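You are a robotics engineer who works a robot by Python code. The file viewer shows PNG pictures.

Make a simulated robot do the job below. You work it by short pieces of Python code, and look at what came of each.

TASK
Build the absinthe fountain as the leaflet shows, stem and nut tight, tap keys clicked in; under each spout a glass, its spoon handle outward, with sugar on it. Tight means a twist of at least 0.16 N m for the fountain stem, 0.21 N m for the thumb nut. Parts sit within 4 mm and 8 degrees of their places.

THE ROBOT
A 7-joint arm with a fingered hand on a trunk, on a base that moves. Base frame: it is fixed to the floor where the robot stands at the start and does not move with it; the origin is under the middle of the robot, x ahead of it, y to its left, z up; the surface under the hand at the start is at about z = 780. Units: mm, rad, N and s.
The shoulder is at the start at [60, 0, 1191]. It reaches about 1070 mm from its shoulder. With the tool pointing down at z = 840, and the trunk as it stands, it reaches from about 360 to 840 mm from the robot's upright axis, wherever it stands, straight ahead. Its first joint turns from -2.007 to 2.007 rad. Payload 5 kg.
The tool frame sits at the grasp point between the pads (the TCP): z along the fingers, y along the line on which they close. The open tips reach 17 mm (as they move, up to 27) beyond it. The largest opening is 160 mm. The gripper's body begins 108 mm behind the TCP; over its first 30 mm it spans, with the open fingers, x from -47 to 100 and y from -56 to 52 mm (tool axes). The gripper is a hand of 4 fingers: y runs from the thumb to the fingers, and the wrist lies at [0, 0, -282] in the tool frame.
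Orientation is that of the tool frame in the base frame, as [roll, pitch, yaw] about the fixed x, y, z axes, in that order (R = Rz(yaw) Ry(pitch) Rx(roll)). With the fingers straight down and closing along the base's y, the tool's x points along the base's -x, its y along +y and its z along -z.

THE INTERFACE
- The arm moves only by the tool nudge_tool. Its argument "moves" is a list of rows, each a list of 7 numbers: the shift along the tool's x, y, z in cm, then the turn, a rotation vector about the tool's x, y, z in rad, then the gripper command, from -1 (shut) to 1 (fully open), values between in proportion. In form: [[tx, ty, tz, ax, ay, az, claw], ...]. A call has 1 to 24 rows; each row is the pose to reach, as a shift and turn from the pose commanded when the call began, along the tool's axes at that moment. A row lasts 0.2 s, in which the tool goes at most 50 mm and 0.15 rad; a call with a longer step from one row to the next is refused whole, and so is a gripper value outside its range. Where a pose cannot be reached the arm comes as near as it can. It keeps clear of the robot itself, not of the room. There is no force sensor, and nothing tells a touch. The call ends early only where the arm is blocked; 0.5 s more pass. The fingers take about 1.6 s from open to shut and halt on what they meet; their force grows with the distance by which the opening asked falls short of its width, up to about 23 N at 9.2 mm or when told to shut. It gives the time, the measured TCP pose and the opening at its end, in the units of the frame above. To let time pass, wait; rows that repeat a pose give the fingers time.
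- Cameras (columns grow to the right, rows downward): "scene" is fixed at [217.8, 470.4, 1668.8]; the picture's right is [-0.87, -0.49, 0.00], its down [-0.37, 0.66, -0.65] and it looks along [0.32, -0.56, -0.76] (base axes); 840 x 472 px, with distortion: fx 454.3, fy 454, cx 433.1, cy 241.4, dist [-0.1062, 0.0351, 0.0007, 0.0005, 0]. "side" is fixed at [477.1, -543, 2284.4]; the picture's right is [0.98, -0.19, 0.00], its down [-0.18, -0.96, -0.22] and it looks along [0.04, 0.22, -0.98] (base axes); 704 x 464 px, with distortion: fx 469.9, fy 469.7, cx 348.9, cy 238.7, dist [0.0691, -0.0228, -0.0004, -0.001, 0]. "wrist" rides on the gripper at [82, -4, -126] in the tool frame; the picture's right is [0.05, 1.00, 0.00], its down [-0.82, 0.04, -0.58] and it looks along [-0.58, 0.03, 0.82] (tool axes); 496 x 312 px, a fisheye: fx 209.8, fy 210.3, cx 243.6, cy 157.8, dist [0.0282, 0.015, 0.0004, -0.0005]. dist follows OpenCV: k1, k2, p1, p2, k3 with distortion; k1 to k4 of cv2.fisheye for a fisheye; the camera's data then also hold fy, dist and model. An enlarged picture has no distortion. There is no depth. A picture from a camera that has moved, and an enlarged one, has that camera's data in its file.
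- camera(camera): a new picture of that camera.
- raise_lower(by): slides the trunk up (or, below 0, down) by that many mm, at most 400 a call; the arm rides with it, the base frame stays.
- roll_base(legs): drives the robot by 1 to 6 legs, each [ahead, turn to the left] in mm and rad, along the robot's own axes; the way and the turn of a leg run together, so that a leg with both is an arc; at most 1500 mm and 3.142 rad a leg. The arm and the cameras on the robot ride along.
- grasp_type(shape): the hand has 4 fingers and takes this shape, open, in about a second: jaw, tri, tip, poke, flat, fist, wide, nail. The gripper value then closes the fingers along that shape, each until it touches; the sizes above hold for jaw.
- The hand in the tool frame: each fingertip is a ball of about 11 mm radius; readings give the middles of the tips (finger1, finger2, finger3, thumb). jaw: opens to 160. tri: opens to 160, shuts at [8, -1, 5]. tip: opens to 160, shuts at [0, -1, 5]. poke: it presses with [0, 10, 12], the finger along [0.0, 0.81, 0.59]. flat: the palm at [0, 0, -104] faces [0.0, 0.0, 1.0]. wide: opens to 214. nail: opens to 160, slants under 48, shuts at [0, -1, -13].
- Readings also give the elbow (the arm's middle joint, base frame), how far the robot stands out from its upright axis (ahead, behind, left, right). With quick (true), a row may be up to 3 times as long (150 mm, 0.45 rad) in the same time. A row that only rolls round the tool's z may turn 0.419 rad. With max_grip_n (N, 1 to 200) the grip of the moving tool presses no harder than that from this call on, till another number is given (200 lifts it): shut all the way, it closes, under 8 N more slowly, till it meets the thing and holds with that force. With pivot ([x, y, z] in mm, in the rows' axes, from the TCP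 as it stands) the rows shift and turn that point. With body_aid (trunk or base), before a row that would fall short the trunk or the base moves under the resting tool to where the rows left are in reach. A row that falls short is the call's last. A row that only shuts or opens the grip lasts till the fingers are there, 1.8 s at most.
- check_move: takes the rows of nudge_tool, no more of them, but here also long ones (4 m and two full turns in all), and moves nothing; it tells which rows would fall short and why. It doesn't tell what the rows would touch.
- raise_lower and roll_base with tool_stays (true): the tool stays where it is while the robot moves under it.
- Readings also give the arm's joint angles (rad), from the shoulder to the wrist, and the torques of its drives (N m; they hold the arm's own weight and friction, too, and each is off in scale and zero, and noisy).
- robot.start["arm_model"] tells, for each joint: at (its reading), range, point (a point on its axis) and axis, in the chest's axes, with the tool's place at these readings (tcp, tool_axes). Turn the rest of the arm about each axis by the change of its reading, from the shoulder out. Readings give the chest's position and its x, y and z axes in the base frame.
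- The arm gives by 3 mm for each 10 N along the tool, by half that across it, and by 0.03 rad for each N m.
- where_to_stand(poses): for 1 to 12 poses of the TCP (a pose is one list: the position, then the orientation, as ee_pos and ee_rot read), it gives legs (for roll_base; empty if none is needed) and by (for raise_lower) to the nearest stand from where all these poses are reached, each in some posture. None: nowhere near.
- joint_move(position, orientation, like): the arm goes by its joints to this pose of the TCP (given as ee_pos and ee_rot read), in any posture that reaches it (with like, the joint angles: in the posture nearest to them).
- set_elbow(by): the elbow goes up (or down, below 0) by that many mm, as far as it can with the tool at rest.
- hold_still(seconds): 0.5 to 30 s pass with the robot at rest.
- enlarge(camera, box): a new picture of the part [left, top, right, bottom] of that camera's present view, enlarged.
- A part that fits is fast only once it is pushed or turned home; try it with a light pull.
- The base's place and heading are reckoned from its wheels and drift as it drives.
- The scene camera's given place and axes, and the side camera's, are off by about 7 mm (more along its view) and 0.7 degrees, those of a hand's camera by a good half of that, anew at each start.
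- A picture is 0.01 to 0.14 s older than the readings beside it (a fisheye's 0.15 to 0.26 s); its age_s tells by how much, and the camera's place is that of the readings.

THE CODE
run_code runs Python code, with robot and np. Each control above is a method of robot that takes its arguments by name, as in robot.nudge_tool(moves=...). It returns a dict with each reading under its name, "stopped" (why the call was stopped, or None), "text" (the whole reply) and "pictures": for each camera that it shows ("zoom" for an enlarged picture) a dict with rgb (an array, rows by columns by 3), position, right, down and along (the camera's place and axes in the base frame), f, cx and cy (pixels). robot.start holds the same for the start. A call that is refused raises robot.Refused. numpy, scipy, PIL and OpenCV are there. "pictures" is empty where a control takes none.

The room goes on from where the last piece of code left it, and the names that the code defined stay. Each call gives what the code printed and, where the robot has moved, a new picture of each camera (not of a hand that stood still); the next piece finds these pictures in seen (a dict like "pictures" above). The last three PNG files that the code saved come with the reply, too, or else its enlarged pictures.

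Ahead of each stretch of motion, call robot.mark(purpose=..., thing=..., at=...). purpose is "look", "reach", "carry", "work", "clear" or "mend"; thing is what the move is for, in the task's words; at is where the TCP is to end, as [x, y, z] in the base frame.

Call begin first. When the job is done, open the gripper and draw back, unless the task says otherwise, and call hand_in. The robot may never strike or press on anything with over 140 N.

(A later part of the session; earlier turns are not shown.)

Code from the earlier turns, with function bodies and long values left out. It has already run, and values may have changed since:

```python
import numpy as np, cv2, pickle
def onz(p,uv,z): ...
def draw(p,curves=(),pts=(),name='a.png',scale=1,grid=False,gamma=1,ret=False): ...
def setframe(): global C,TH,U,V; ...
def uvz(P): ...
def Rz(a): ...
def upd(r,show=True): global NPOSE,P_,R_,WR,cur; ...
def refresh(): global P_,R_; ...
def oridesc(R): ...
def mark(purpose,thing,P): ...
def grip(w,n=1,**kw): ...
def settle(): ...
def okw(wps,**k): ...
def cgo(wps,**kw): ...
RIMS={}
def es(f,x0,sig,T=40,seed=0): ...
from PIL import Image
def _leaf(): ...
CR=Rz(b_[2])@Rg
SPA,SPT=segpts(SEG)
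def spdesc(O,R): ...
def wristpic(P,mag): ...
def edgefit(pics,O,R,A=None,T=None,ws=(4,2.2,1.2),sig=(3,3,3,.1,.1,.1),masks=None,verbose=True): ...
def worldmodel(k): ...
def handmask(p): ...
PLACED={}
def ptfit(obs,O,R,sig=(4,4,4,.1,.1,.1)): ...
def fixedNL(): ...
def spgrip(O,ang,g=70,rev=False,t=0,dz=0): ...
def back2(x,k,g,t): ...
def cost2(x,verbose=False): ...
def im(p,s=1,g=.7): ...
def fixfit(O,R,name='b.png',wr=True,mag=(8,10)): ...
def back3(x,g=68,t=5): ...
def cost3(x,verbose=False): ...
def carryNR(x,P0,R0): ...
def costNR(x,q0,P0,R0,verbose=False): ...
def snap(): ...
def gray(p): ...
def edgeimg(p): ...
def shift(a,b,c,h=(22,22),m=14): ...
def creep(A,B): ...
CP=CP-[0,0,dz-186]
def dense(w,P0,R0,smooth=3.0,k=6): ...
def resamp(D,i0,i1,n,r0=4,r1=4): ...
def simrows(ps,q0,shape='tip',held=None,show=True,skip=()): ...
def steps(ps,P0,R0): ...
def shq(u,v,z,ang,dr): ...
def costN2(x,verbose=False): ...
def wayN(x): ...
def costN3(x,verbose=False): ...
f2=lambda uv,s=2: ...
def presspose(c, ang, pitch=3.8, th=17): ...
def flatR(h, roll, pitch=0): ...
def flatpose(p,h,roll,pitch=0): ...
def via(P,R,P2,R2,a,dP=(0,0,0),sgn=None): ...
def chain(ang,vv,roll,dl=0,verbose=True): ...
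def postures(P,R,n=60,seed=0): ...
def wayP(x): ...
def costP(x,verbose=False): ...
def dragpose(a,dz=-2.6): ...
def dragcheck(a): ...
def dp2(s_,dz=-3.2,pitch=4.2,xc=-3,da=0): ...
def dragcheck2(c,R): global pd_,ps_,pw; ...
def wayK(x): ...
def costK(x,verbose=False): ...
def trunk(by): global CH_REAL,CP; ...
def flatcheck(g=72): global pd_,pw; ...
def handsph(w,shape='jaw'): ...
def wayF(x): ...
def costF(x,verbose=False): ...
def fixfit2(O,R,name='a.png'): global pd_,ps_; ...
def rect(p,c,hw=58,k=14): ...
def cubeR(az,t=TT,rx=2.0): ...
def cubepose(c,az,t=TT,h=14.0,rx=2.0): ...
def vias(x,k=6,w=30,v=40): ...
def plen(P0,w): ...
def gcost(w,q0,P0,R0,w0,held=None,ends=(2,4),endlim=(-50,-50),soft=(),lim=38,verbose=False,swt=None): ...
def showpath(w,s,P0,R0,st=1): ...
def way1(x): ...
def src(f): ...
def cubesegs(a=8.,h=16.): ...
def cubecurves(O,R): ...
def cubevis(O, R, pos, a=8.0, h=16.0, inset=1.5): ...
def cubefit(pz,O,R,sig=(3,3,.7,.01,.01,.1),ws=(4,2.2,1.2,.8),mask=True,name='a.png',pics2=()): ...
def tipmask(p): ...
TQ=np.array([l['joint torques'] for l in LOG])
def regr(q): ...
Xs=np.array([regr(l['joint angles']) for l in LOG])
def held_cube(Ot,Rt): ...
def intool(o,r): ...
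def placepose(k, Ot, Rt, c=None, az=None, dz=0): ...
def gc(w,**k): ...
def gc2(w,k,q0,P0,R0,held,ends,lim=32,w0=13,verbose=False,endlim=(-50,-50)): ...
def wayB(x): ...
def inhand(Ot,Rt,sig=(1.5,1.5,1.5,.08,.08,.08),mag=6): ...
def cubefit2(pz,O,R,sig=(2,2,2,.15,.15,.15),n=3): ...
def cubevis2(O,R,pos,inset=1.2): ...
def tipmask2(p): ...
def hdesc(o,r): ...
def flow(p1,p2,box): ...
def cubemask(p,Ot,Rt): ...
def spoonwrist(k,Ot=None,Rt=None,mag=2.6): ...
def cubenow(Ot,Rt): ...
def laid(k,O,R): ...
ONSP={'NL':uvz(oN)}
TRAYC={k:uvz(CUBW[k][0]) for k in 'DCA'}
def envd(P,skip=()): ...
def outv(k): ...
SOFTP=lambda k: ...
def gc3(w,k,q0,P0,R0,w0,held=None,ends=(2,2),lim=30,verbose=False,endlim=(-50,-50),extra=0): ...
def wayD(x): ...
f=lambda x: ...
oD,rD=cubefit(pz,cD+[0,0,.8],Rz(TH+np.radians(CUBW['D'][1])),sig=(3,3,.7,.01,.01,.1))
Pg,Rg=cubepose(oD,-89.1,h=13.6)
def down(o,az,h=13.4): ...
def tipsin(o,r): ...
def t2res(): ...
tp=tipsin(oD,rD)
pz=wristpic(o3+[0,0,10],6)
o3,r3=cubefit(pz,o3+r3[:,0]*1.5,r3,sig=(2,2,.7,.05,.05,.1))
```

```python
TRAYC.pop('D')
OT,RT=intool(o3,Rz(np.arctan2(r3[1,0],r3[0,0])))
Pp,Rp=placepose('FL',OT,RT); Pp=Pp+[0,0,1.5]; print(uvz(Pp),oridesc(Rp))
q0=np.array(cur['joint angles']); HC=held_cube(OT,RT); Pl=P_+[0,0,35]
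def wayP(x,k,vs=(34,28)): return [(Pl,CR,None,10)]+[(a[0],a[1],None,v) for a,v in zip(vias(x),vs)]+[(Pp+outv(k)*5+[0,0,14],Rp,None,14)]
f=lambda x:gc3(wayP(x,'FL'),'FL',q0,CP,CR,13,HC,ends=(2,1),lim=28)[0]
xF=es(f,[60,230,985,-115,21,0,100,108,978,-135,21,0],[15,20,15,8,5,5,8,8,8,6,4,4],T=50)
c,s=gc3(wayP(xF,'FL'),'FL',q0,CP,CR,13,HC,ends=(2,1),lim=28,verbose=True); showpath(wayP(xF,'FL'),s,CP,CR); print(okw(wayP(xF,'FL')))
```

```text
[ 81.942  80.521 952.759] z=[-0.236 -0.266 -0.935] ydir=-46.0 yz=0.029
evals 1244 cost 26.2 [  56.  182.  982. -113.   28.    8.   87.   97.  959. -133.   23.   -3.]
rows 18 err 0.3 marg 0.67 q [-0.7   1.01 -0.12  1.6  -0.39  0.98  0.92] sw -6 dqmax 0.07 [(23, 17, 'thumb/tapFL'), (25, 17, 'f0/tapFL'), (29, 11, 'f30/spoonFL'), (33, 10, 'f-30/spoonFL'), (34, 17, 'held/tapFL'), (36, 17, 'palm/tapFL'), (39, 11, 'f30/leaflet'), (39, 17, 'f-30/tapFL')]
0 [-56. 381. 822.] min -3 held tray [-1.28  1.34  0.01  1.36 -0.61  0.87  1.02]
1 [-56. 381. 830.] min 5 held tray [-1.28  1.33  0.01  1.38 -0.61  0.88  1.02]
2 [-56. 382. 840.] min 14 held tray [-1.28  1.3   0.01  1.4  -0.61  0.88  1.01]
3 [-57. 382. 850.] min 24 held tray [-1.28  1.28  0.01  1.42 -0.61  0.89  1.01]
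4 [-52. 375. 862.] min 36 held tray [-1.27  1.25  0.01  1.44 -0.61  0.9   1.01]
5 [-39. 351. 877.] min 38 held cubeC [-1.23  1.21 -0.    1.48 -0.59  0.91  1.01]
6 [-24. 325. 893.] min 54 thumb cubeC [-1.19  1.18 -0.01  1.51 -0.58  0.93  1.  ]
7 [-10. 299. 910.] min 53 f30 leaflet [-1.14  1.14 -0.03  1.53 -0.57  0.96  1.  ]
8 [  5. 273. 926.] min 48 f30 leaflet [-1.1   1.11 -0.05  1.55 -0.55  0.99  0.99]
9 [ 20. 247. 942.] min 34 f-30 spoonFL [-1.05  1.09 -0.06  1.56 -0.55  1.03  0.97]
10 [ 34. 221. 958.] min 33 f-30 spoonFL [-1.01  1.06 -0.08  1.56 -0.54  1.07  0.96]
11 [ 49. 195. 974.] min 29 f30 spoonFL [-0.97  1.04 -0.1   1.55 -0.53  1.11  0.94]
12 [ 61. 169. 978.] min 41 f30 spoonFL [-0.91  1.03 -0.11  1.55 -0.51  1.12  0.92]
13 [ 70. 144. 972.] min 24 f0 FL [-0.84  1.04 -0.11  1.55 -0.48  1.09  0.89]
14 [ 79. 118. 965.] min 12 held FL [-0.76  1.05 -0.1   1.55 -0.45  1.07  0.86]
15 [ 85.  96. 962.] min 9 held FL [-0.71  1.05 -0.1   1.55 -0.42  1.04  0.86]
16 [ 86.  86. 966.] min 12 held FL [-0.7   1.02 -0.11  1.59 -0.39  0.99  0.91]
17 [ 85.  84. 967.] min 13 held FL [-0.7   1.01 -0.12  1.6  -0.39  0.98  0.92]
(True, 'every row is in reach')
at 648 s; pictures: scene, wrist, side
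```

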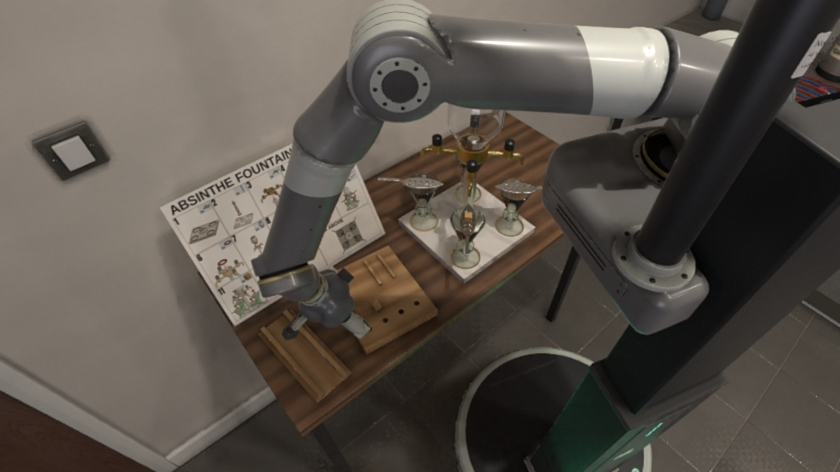

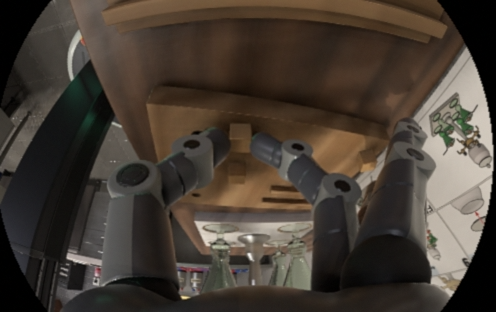

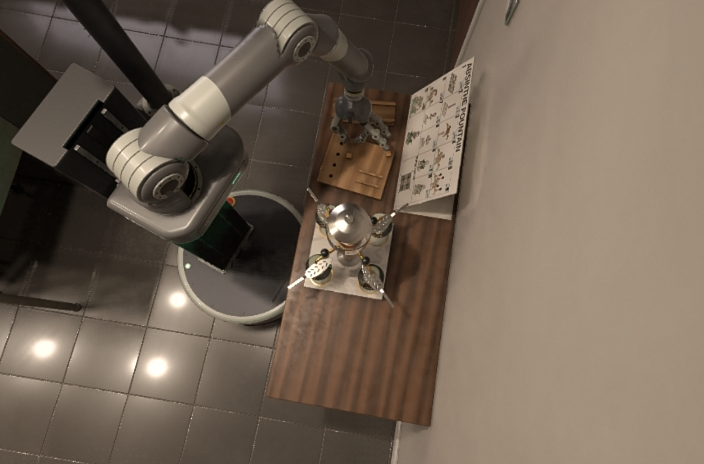

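```python
xF=np.array([56,184,990,-113,27,6, 94,108,972,-133,23,-2.])
c,s=gc3(wayP(xF,'FL'),'FL',q0,CP,CR,13,HC,ends=(2,1),lim=28,verbose=True); showpath(wayP(xF,'FL'),s,CP,CR)
mark('carry','sugar cube',Pp)
r=cgo([(Pl,CR,None,10)],smooth=1.6)
OT1,RT1=inhand(OT,RT)
dd=np.linalg.norm((OT1+8*RT1[:,2])-(OT+8*RT[:,2])); print('moved in hand',dd.round(1))
```

```text
rows 19 err 0.4 marg 0.67 q [-0.7   1.01 -0.12  1.6  -0.39  0.98  0.92] sw -6 dqmax 0.07 [(23, 18, 'thumb/tapFL'), (25, 17, 'f0/tapFL'), (33, 17, 'held/tapFL'), (34, 10, 'f-30/spoonFL'), (35, 11, 'f30/spoonFL'), (36, 18, 'palm/tapFL'), (39, 18, 'f-30/tapFL')]
0 [-56. 381. 822.] min -3 held tray [-1.28  1.34  0.01  1.36 -0.61  0.87  1.02]
1 [-56. 381. 829.] min 4 held tray [-1.28  1.33  0.01  1.38 -0.61  0.88  1.02]
2 [-56. 382. 839.] min 14 held tray [-1.28  1.3   0.01  1.4  -0.61  0.88  1.01]
3 [-57. 382. 849.] min 24 held tray [-1.28  1.28  0.01  1.41 -0.61  0.89  1.01]
4 [-53. 376. 860.] min 35 held tray [-1.27  1.25  0.01  1.44 -0.61  0.89  1.01]
5 [-41. 355. 876.] min 38 held cubeC [-1.23  1.22  0.    1.47 -0.6   0.91  1.  ]
6 [-27. 330. 893.] min 54 thumb cubeC [-1.19  1.18 -0.01  1.51 -0.58  0.93  1.  ]
7 [-13. 305. 910.] min 55 f30 leaflet [-1.15  1.14 -0.02  1.54 -0.57  0.95  0.99]
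8 [  2. 280. 926.] min 51 f30 leaflet [-1.1   1.11 -0.04  1.55 -0.56  0.98  0.97]
9 [ 16. 254. 943.] min 42 f-30 spoonFL [-1.06  1.08 -0.05  1.57 -0.55  1.01  0.96]
10 [ 30. 229. 960.] min 34 f-30 spoonFL [-1.02  1.05 -0.07  1.57 -0.54  1.05  0.93]
11 [ 44. 204. 976.] min 35 f30 spoonFL [-0.97  1.03 -0.09  1.57 -0.54  1.1   0.91]
12 [ 58. 180. 987.] min 42 f30 spoonFL [-0.92  1.01 -0.1   1.56 -0.53  1.13  0.89]
13 [ 70. 156. 983.] min 40 f0 FL [-0.86  1.02 -0.1   1.55 -0.5   1.12  0.87]
14 [ 82. 132. 978.] min 21 f0 spoonFL [-0.79  1.03 -0.1   1.53 -0.46  1.11  0.85]
15 [ 91. 110. 972.] min 18 held spoonFL [-0.73  1.04 -0.1   1.52 -0.43  1.1   0.84]
16 [ 89.  95. 969.] min 16 held FL [-0.71  1.03 -0.11  1.56 -0.41  1.04  0.88]
17 [ 86.  86. 967.] min 13 held FL [-0.7   1.02 -0.12  1.59 -0.39  0.99  0.92]
18 [ 85.  84. 967.] min 13 held FL [-0.7   1.01 -0.12  1.6  -0.39  0.98  0.92]
t 649.7 stop None uvz [-57.7 383.2 857.7] ori z=[ 0.041 -0.353 -0.935] ydir=1.5 yz=0.033 w 14.4 
  q [-1.281, 1.257, 0.014, 1.438, -0.607, 0.883, 1.012] tau [-1.8, -28.79, -2.66, -7.83, -0.42, 0.55, -0.07]
  cmd [-56.7 382.2 857.7] err [-1.  1.  0.] [ 0.004 -0.    -0.001] rows 6 tips [-0.3, 15.4, 6.7] [-0.7, -19.9, 4.8]
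dx [-0.12 -0.37 -0.78] drot [ 1.5  1.2 -1.2] n [43] inl 0.98
cube bottom [-58.8 379.1 836.7] yaw 1.3 tilt [ 1.  -1.5] centre in tool [ 0.5 -1.4 13.7]
tips in cube frame [array([16.5,  2. , 15.6]), array([-18.9,   2.1,  15.8])] w 14.4
moved in hand 1.0
at 650 s; pictures: scene, wrist, side, a.png
```

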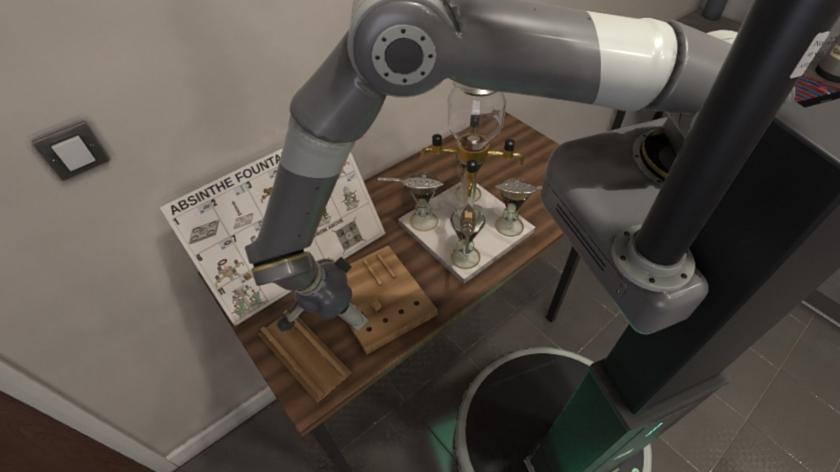

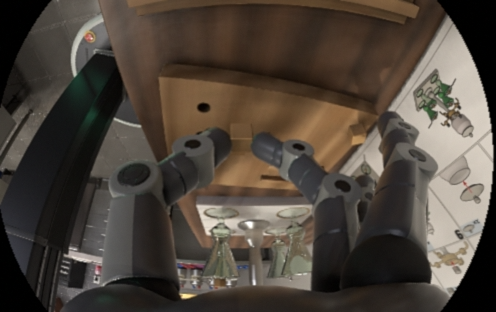

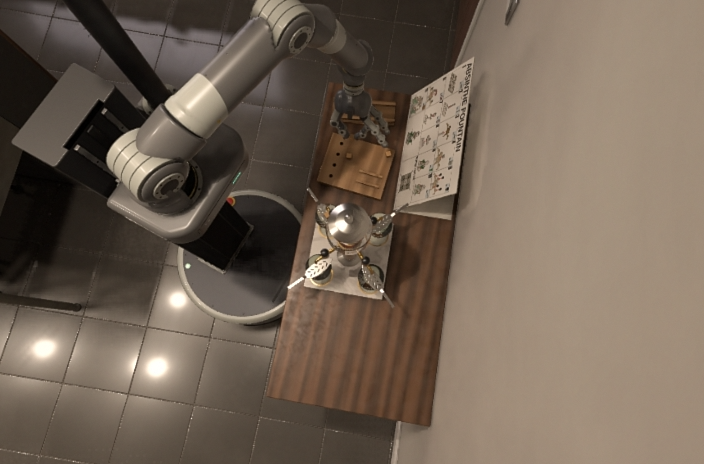

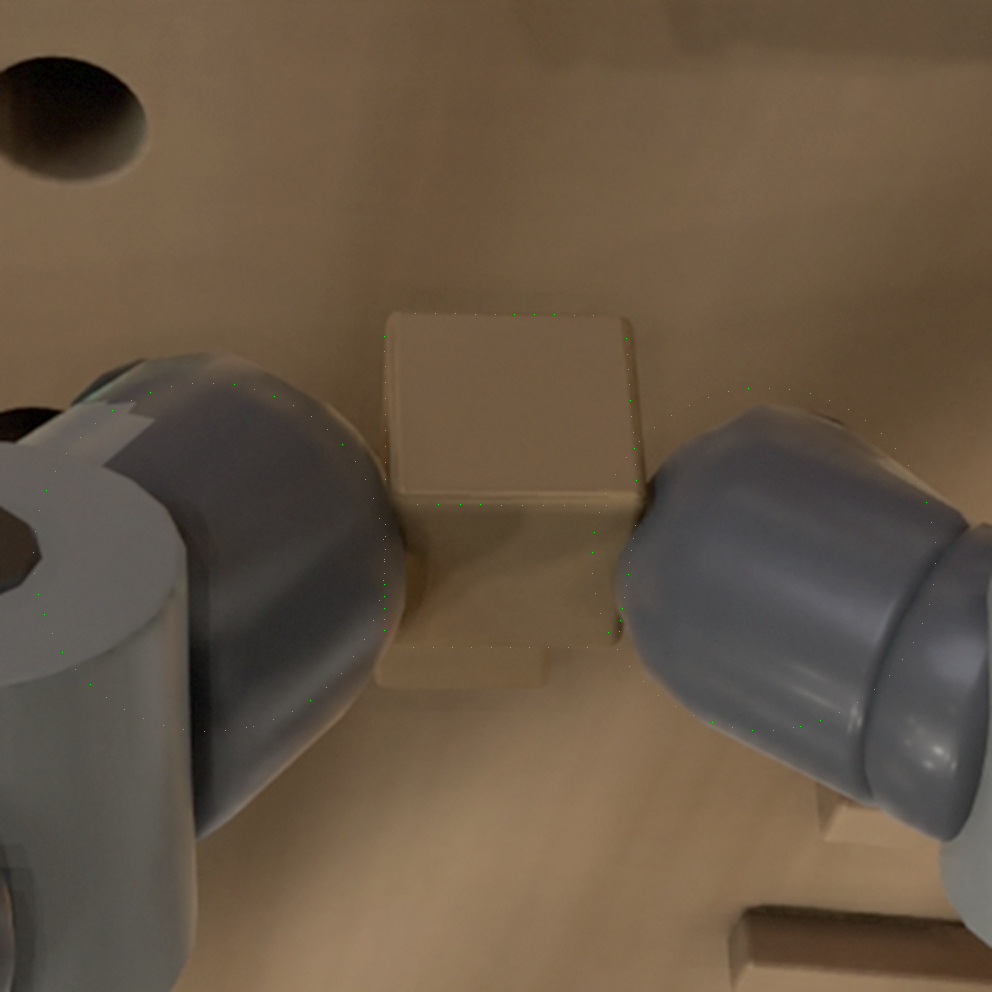

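```python
Pp,Rp=placepose('FL',OT1,RT1); Pp=Pp+[0,0,1.0]; print(uvz(Pp),oridesc(Rp))
q0=np.array(cur['joint angles']); HC=held_cube(OT1,RT1)
w=wayP(xF,'FL')[1:]
c,s=gc3(w,'FL',q0,CP,CR,13,HC,ends=(2,1),lim=28,verbose=True)
r=cgo(w); settle()
OT2,RT2=inhand(OT1,RT1)
so,sr,ow=spoonwrist('FL',OT2,RT2)
print('cube in spoon frame',(sr.T@(cubenow(OT2,RT2)-so)).round(1),'rim',uvz(RIMS['FL']))
```

```text
[ 82.333  81.485 952.944] z=[-0.234 -0.302 -0.924] ydir=-44.7 yz=0.049
rows 15 err 0.3 marg 0.67 q [-0.73  1.03 -0.13  1.59 -0.41  1.01  0.93] sw -7 dqmax 0.07 [(24, 14, 'thumb/tapFL'), (25, 14, 'f0/tapFL'), (34, 6, 'f-30/spoonFL'), (34, 13, 'held/tapFL'), (35, 7, 'f30/spoonFL')]
t 653.2 stop None uvz [ 85.5  85.3 966.3] ori z=[-0.234 -0.301 -0.924] ydir=-44.6 yz=0.049 w 13.7 
  q [-0.721, 1.025, -0.127, 1.587, -0.417, 1.009, 0.93] tau [-1.69, -28.63, -4.63, -8.22, -0.61, 0.39, 0.01]
  cmd [ 85.9  85.  966.9] err [-0.3  0.3 -0.6] [0.001 0.    0.001] rows 15 tips [-0.3, 15.4, 6.7] [-0.7, -19.9, 4.8]
dx [0.05 0.57 0.23] drot [-1.  -1.2  0.7] n [44] inl 0.84
cube bottom [ 82.3  82.7 945.6] yaw -44.2 tilt [-0.1  1.7] centre in tool [ 1.1 -1.6 13.2]
tips in cube frame [array([16.8,  1. , 15.1]), array([-18.6,   1.5,  16. ])] w 13.7
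dx [-0.21  1.06  0.8 ] drot [-0.   0.1 -0.3] n [81] inl 0.68
spoon O [ 76.5  80.6 931.7] head 44.6 pitch(handle up) 0.4 roll -2.2  fixed-cam O [ 77.5  79.9 931.9] head 44.9 pitch(handle up) 0.5 roll -2.1
dx [3.53 4.85 6.21] drot [-0.4 -0.8  0.2] n [326] inl 0.59
world offset (uvz) [1.6 5.8 6.2]
target [ 78.5  78.7 931. ] -> by wrist [ 80.1  84.5 937.2]
cube in spoon frame [ 5.7 -3.  13.8] rim [ 78.591  79.143 929.292]
at 654 s; pictures: scene, wrist, side, a.png, b.png
```

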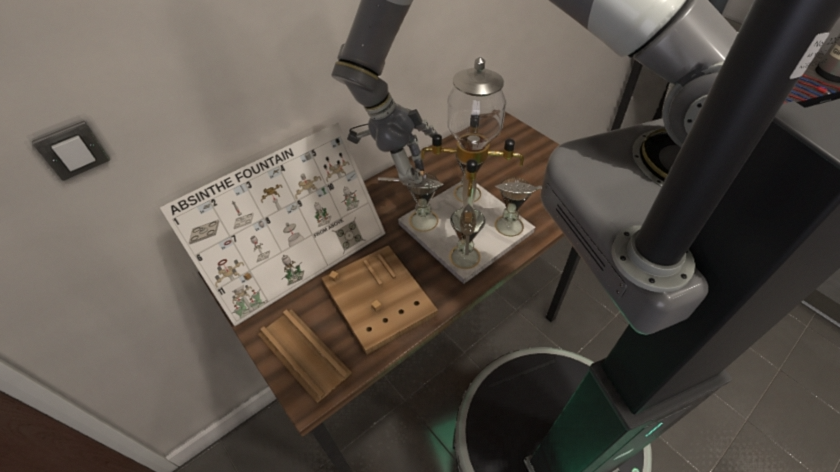

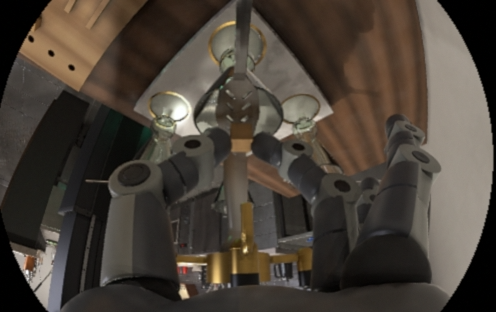

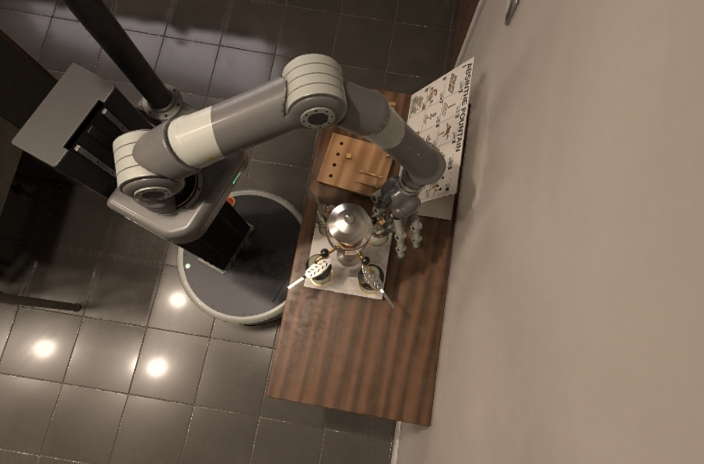

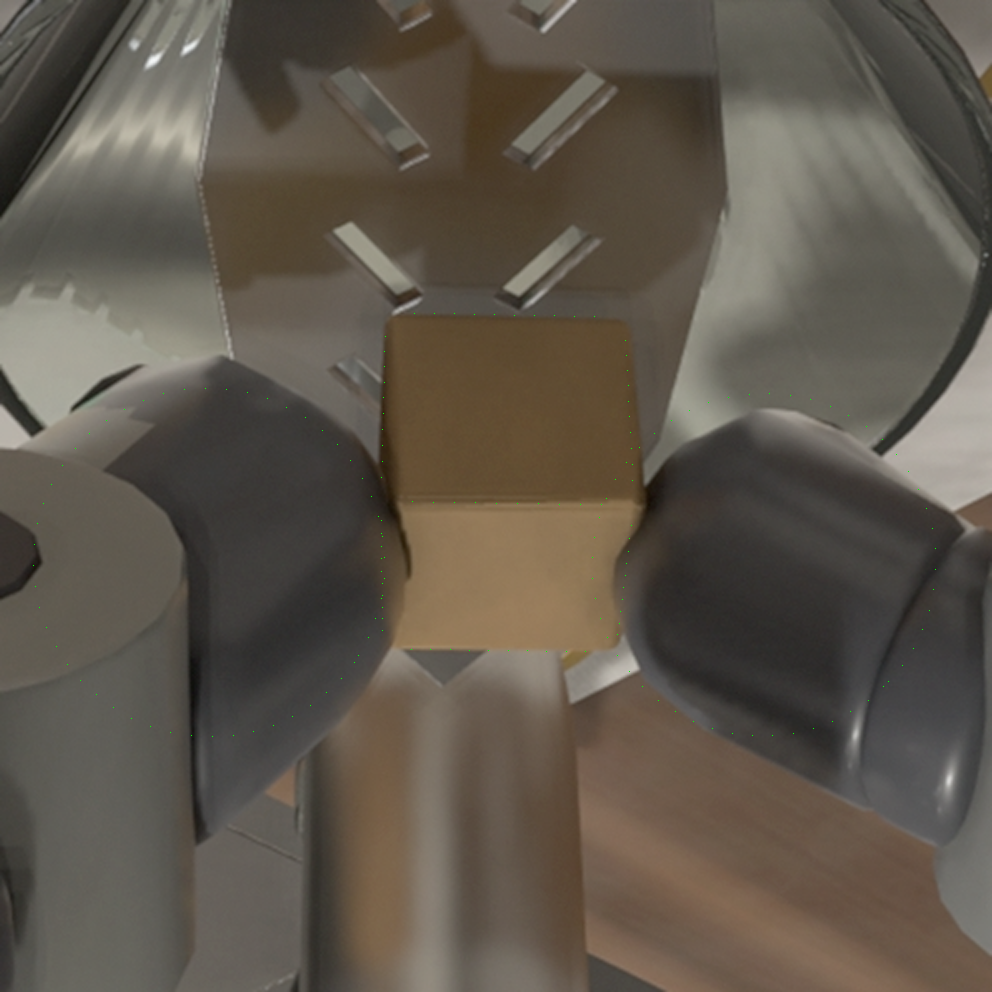

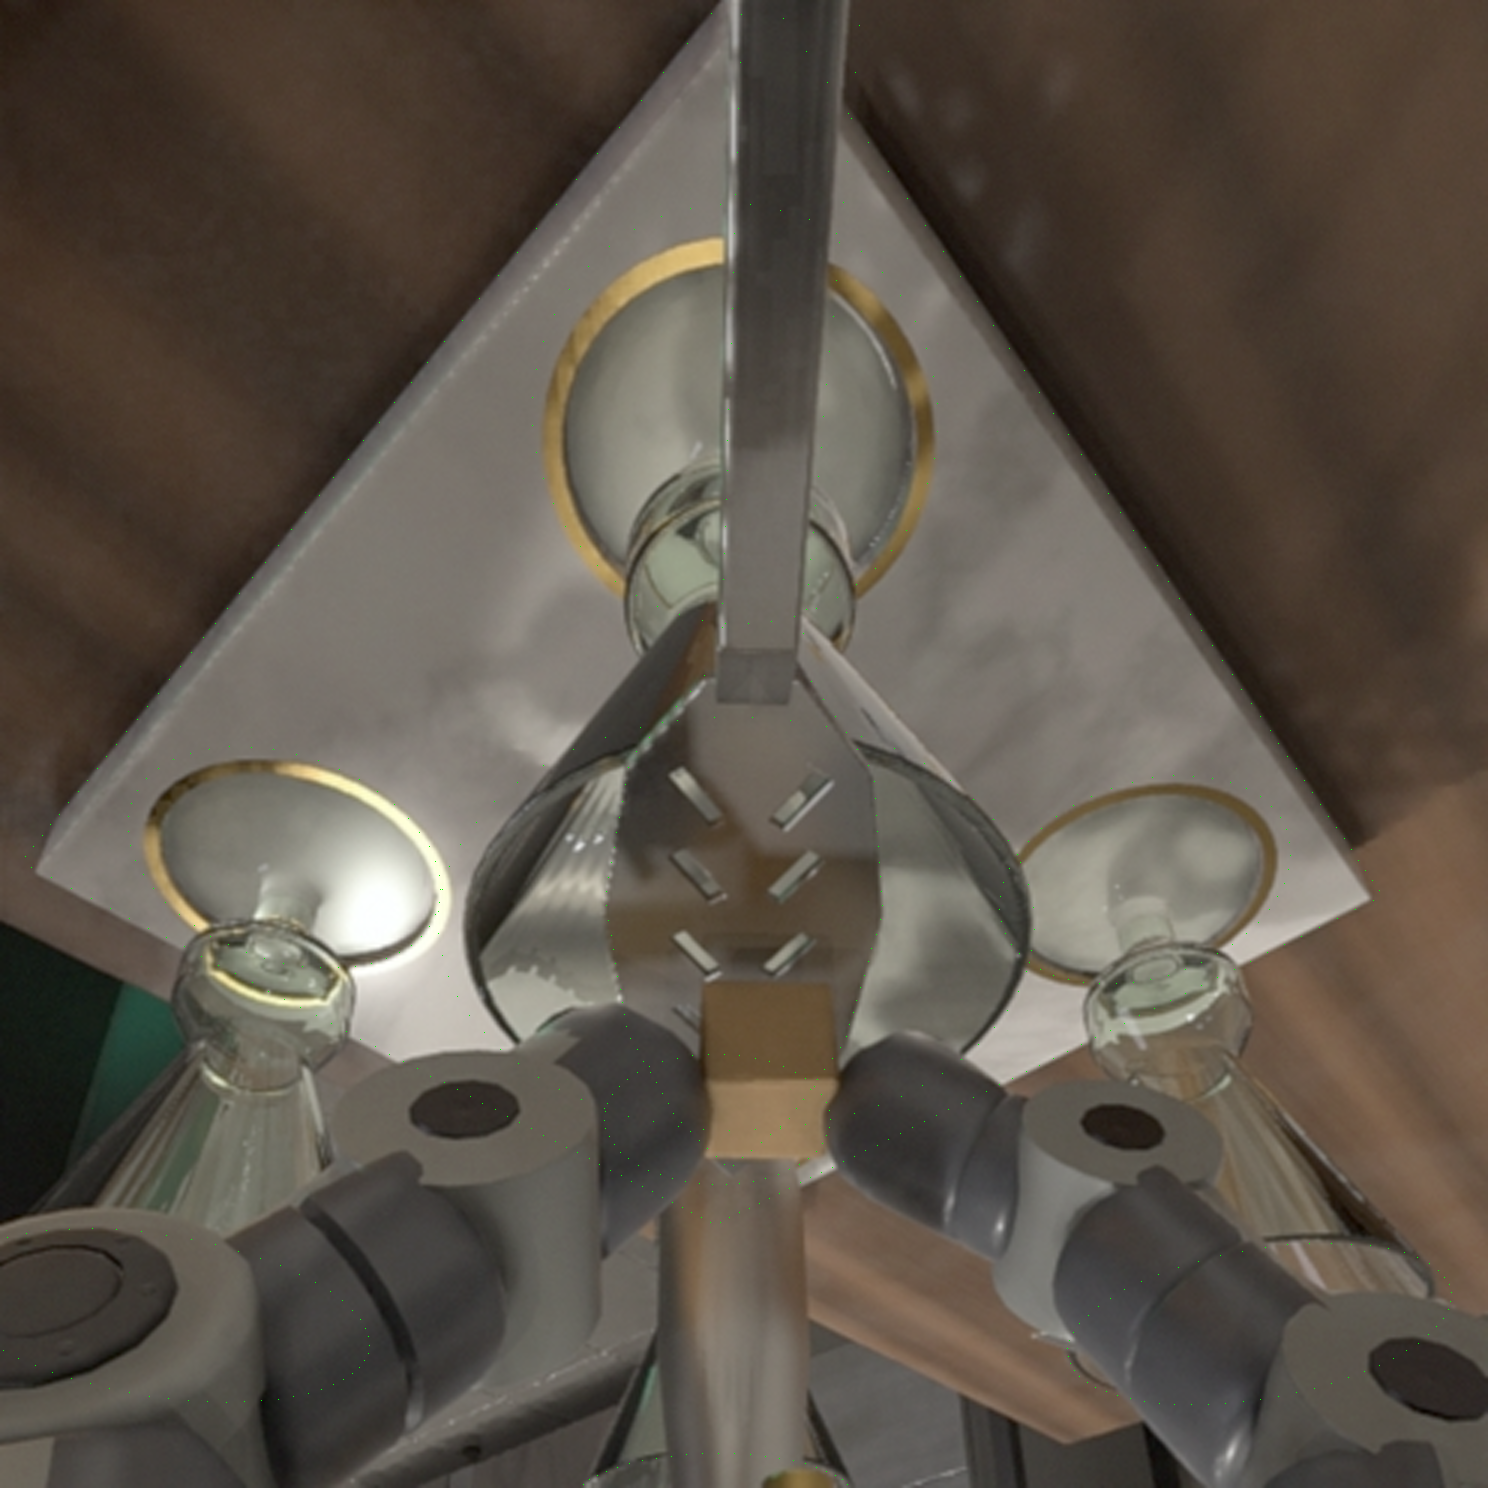

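```python
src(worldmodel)
def spoonwrist(k,Ot=None,Rt=None,mag=3.2,O=None):
    O0,R=PLACED[k]; R=Rz(np.arctan2(R[1,0],R[0,0])); O=O0 if O is None else O
    pw=wristpic(O+R@[12,0,0],mag); hm=handmask(pw); cm=cubemask(pw,Ot,Rt) if Ot is not None else (lambda A,uv:np.ones(len(uv),bool))
    o,r=edgefit([pw],O,R,ws=(3,1.8,1.0,.7),sig=(3,3,2,.01,.01,.04),masks=[lambda A,uv:hm(A,uv)&cm(A,uv)])
    print('spoon',spdesc(o,r),' fixed-cam',spdesc(*PLACED[k]))
    t=np.radians(np.r_[np.arange(32,150,3),np.arange(-149,-31,3)]); A=np.c_[38.7*np.cos(t),38.7*np.sin(t),0*t]; T=np.c_[-np.sin(t),np.cos(t),0*t]
    c0=o+(RIMS[k]-O0)*[1,1,0]-[0,0,2.2]
    c,_=edgefit([pw],c0,R,A,T,ws=(1.5,1.0,.7),sig=(2,2,.3,.002,.002,.002),masks=[lambda A,uv:hm(A,uv)&cm(A,uv)])
    print('rim',uvz(c).round(1),'rim in spoon frame',(r.T@(c-o)).round(1),' by fixed cams',(r.T@(RIMS[k]-O0)).round(1))
    Image.fromarray(np.array(draw(pw,[o+SPA@r.T,c+A@R.T],ret=True,gamma=.7,scale=3))).save('b.png')
    return o,r,np.r_[c[:2],o[2]]
so,sr,ow=spoonwrist('FL',OT2,RT2)
print('cube in spoon frame',(sr.T@(cubenow(OT2,RT2)-so)).round(1))
```

```text
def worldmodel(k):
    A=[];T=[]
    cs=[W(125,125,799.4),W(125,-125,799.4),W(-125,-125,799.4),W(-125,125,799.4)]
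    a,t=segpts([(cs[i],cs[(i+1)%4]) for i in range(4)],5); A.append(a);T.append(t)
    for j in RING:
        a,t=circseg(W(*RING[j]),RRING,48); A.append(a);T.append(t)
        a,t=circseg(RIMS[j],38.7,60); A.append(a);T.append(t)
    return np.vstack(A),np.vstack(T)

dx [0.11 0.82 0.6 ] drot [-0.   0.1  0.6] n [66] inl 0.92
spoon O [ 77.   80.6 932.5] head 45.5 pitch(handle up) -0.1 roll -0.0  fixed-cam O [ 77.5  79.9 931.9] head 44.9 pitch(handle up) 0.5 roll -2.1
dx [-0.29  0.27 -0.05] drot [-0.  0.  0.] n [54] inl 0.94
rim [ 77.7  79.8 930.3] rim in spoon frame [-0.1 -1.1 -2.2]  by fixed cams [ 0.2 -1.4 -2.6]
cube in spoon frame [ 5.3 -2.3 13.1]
at 654 s; pictures: b.png
```

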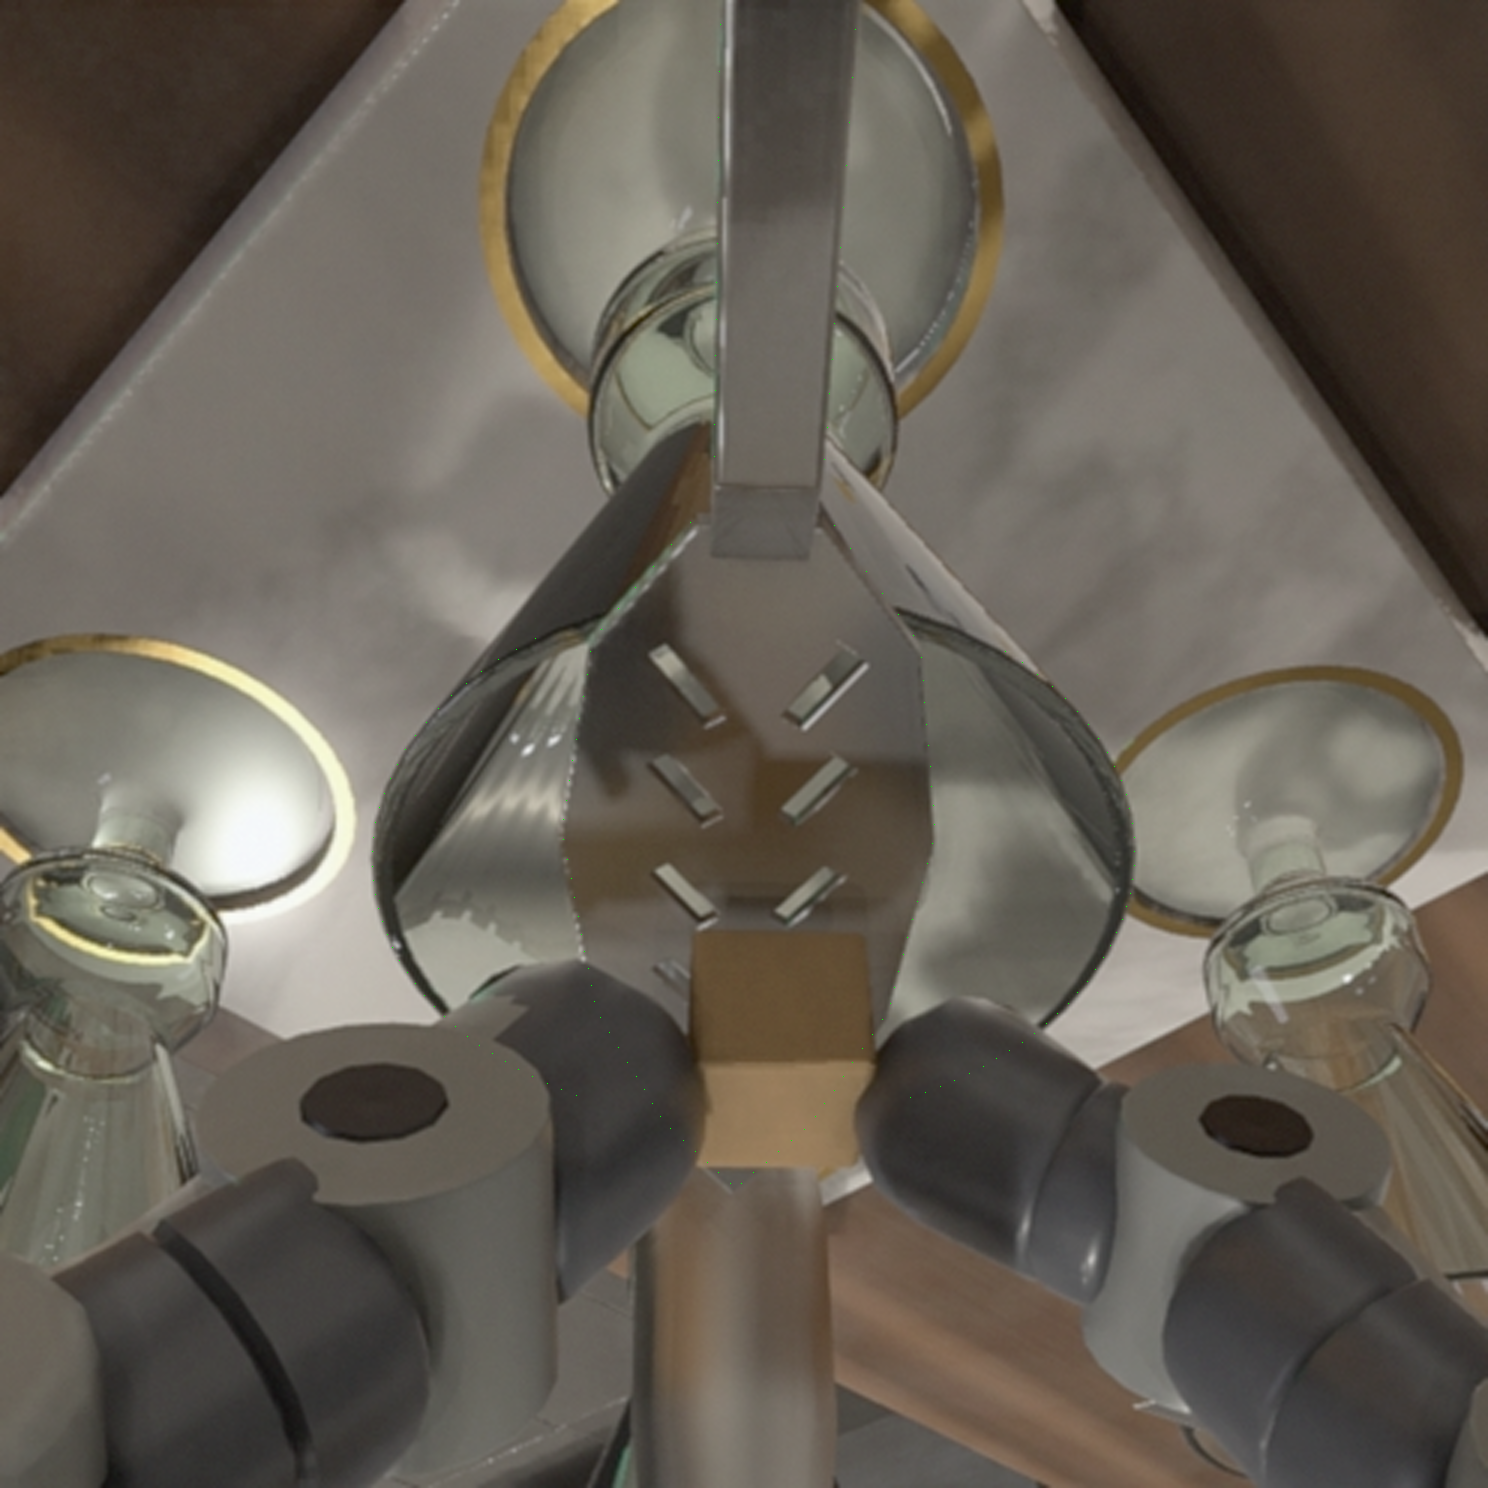

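```python
tg=so+sr@[.4,-.6,1.2]
d=tg-cubenow(OT2,RT2); print(Rz(-TH)@d)
r=cgo([(P_+d,CR,None,5)],smooth=1.6); settle()
OT3,RT3=inhand(OT2,RT2)
so,sr,ow=spoonwrist('FL',OT3,RT3,O=so)
print('cube in spoon frame',(sr.T@(cubenow(OT3,RT3)-so)).round(1),'push',t2res())
```

```text
[ -4.645  -2.281 -11.886]
t 654.8 stop None uvz [ 81.2  84.  953.5] ori z=[-0.236 -0.303 -0.923] ydir=-44.6 yz=0.048 w 13.7 
  q [-0.721, 1.044, -0.127, 1.592, -0.41, 0.981, 0.946] tau [-2.05, -28.12, -4.05, -8.61, -0.47, 0.21, -0.06]
  cmd [ 81.1  82.9 954.4] err [ 0.1  1.1 -0.9] [-0.001  0.003  0.001] rows 5 tips [-0.3, 15.4, 6.7] [-0.7, -19.9, 4.8]
dx [ 0.33 -0.35 -0.1 ] drot [ 0.8 -0.6  0.5] n [44] inl 0.98
cube bottom [ 77.7  81.1 932.7] yaw -43.8 tilt [-0.9  1.4] centre in tool [ 0.7 -1.3 13.5]
tips in cube frame [array([16.6,  1.4, 15. ]), array([-18.7,   2.2,  16.2])] w 13.7
dx [1.03 0.32 0.05] drot [0.  0.2 0.5] n [65] inl 0.97
spoon O [ 77.5  81.6 932.6] head 45.4 pitch(handle up) -0.2 roll 0.0  fixed-cam O [ 77.5  79.9 931.9] head 44.9 pitch(handle up) 0.5 roll -2.1
dx [-0.96 -0.05 -0.15] drot [ 0.  0. -0.] n [47] inl 0.96
rim [ 78.   80.  930.2] rim in spoon frame [-0.7 -1.4 -2.4]  by fixed cams [ 0.2 -1.4 -2.6]
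cube in spoon frame [-0.1 -0.5  0.2] push 0.4
at 655 s; pictures: scene, wrist, side, a.png, b.png
```

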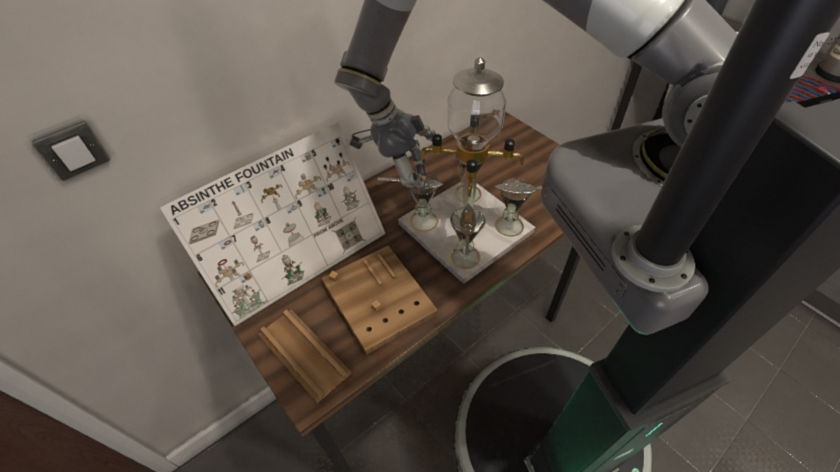

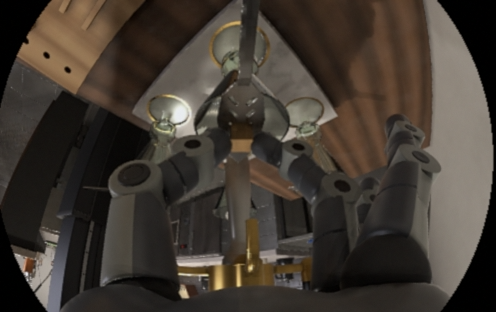

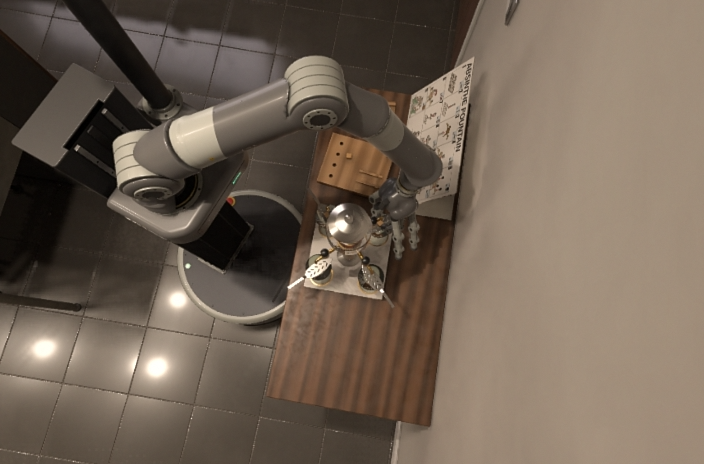

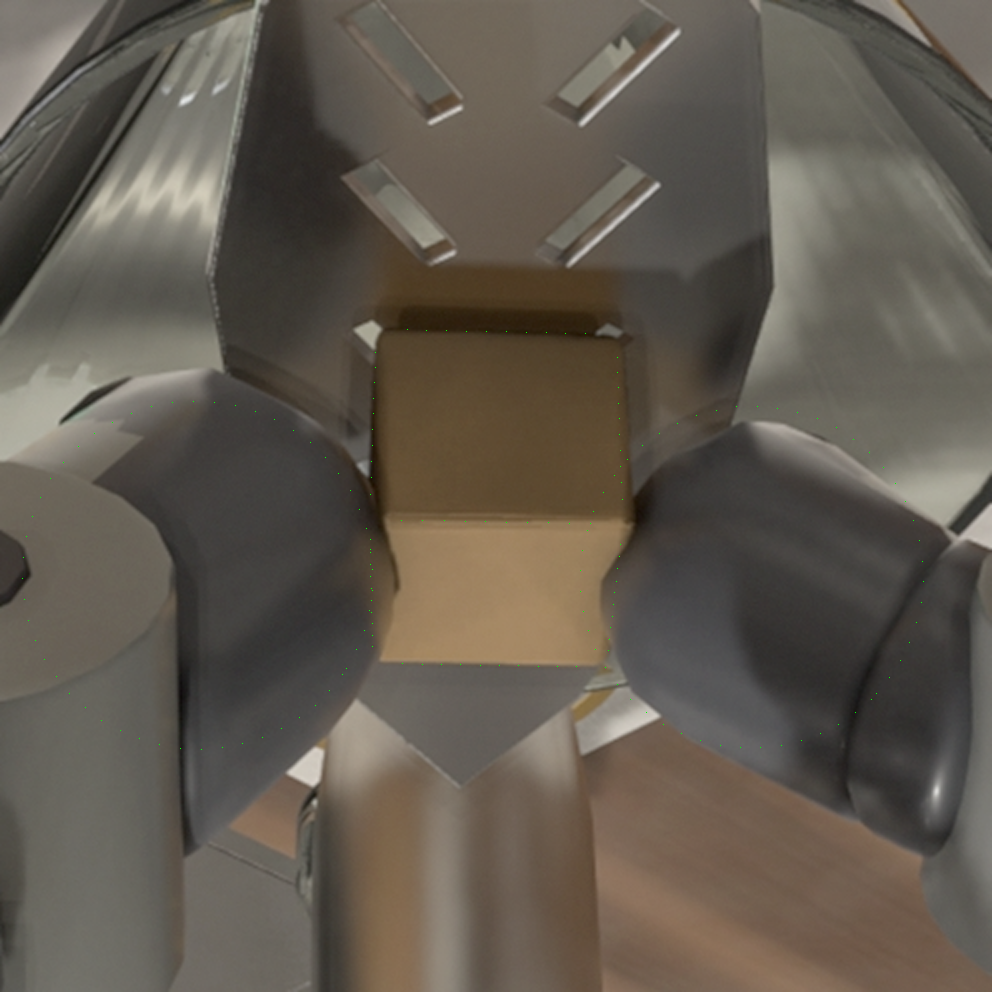

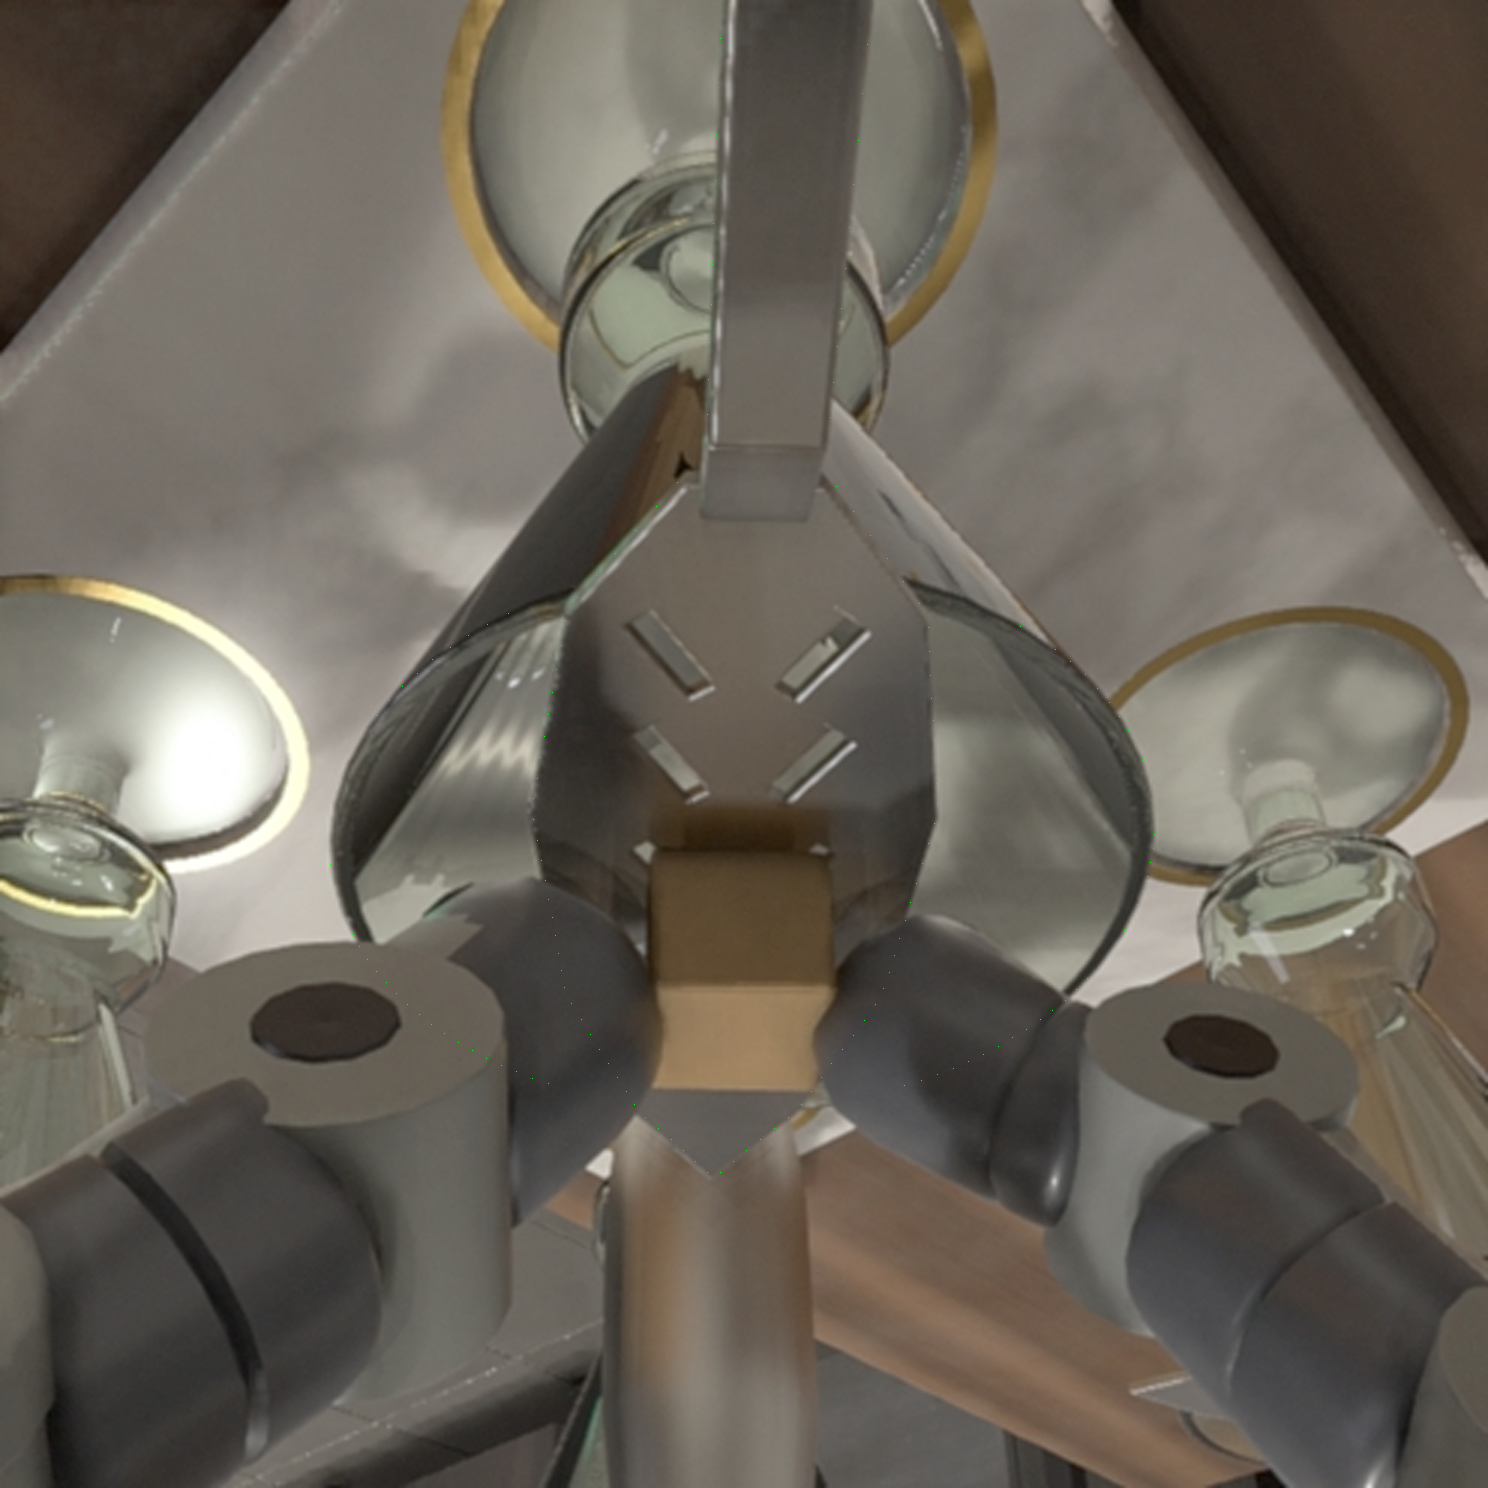

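```python
mark('clear','sugar cube',P_+outv('FL')*12+[0,0,17])
r=grip(28)
def laid(k,O,R,so):
    so,sr,ow=spoonwrist(k,*intool(O,R),O=so)
    yaw=np.arctan2(R[1,0],R[0,0]); Rq=Rz(yaw); O=np.r_[O[:2],so[2]]
    pz=wristpic(O+[0,0,8],6); o,r=cubefit(pz,O,Rq,sig=(2.5,2.5,.3,.01,.01,.1),ws=(3,1.8,1,.7))
    print('cube in spoon frame',(sr.T@(o-so)).round(1),'cube-rim',(Rz(-TH)@(o-ow)).round(1)); return o,r
oF,rF=laid('FL',cubenow(OT3,RT3),R_@RT3,so)
ONSP['FL']=uvz(oF)
```

```text
t 656.5 stop None uvz [ 81.2  84.  953.2] ori z=[-0.235 -0.304 -0.923] ydir=-44.5 yz=0.049 w 26.9 
  q [-0.721, 1.045, -0.127, 1.593, -0.41, 0.979, 0.946] tau [-1.63, -27.92, -4.28, -8.1, -0.51, 0.4, -0.02]
  cmd [ 81.2  83.2 954.2] err [ 0.   0.8 -1. ] [-0.001  0.002  0.002] rows 1 tips [-0.3, 23.7, 6.4] [0.2, -25.7, 4.1]
dx [0.3  0.03 0.48] drot [0.  0.2 0.5] n [79] inl 0.97
spoon O [ 77.6  81.8 933. ] head 45.4 pitch(handle up) -0.2 roll 0.0  fixed-cam O [ 77.5  79.9 931.9] head 44.9 pitch(handle up) 0.5 roll -2.1
dx [-1.06 -0.11 -0.14] drot [ 0.  0. -0.] n [42] inl 0.95
rim [ 78.1  80.2 930.7] rim in spoon frame [-0.8 -1.5 -2.3]  by fixed cams [ 0.2 -1.4 -2.6]
dx [-0.29  0.46 -0.02] drot [-0.1 -0.1 -1.7] n [70] inl 0.99
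cube bottom [ 77.8  81.6 933. ] yaw -45.4 tilt [0.  0.1] centre in tool [ 0.9 -1.3 12.8]
cube in spoon frame [ 0.  -0.2 -0. ] cube-rim [-0.3  1.5 -0. ]
at 657 s; pictures: scene, wrist, side, b.png, a.png
```

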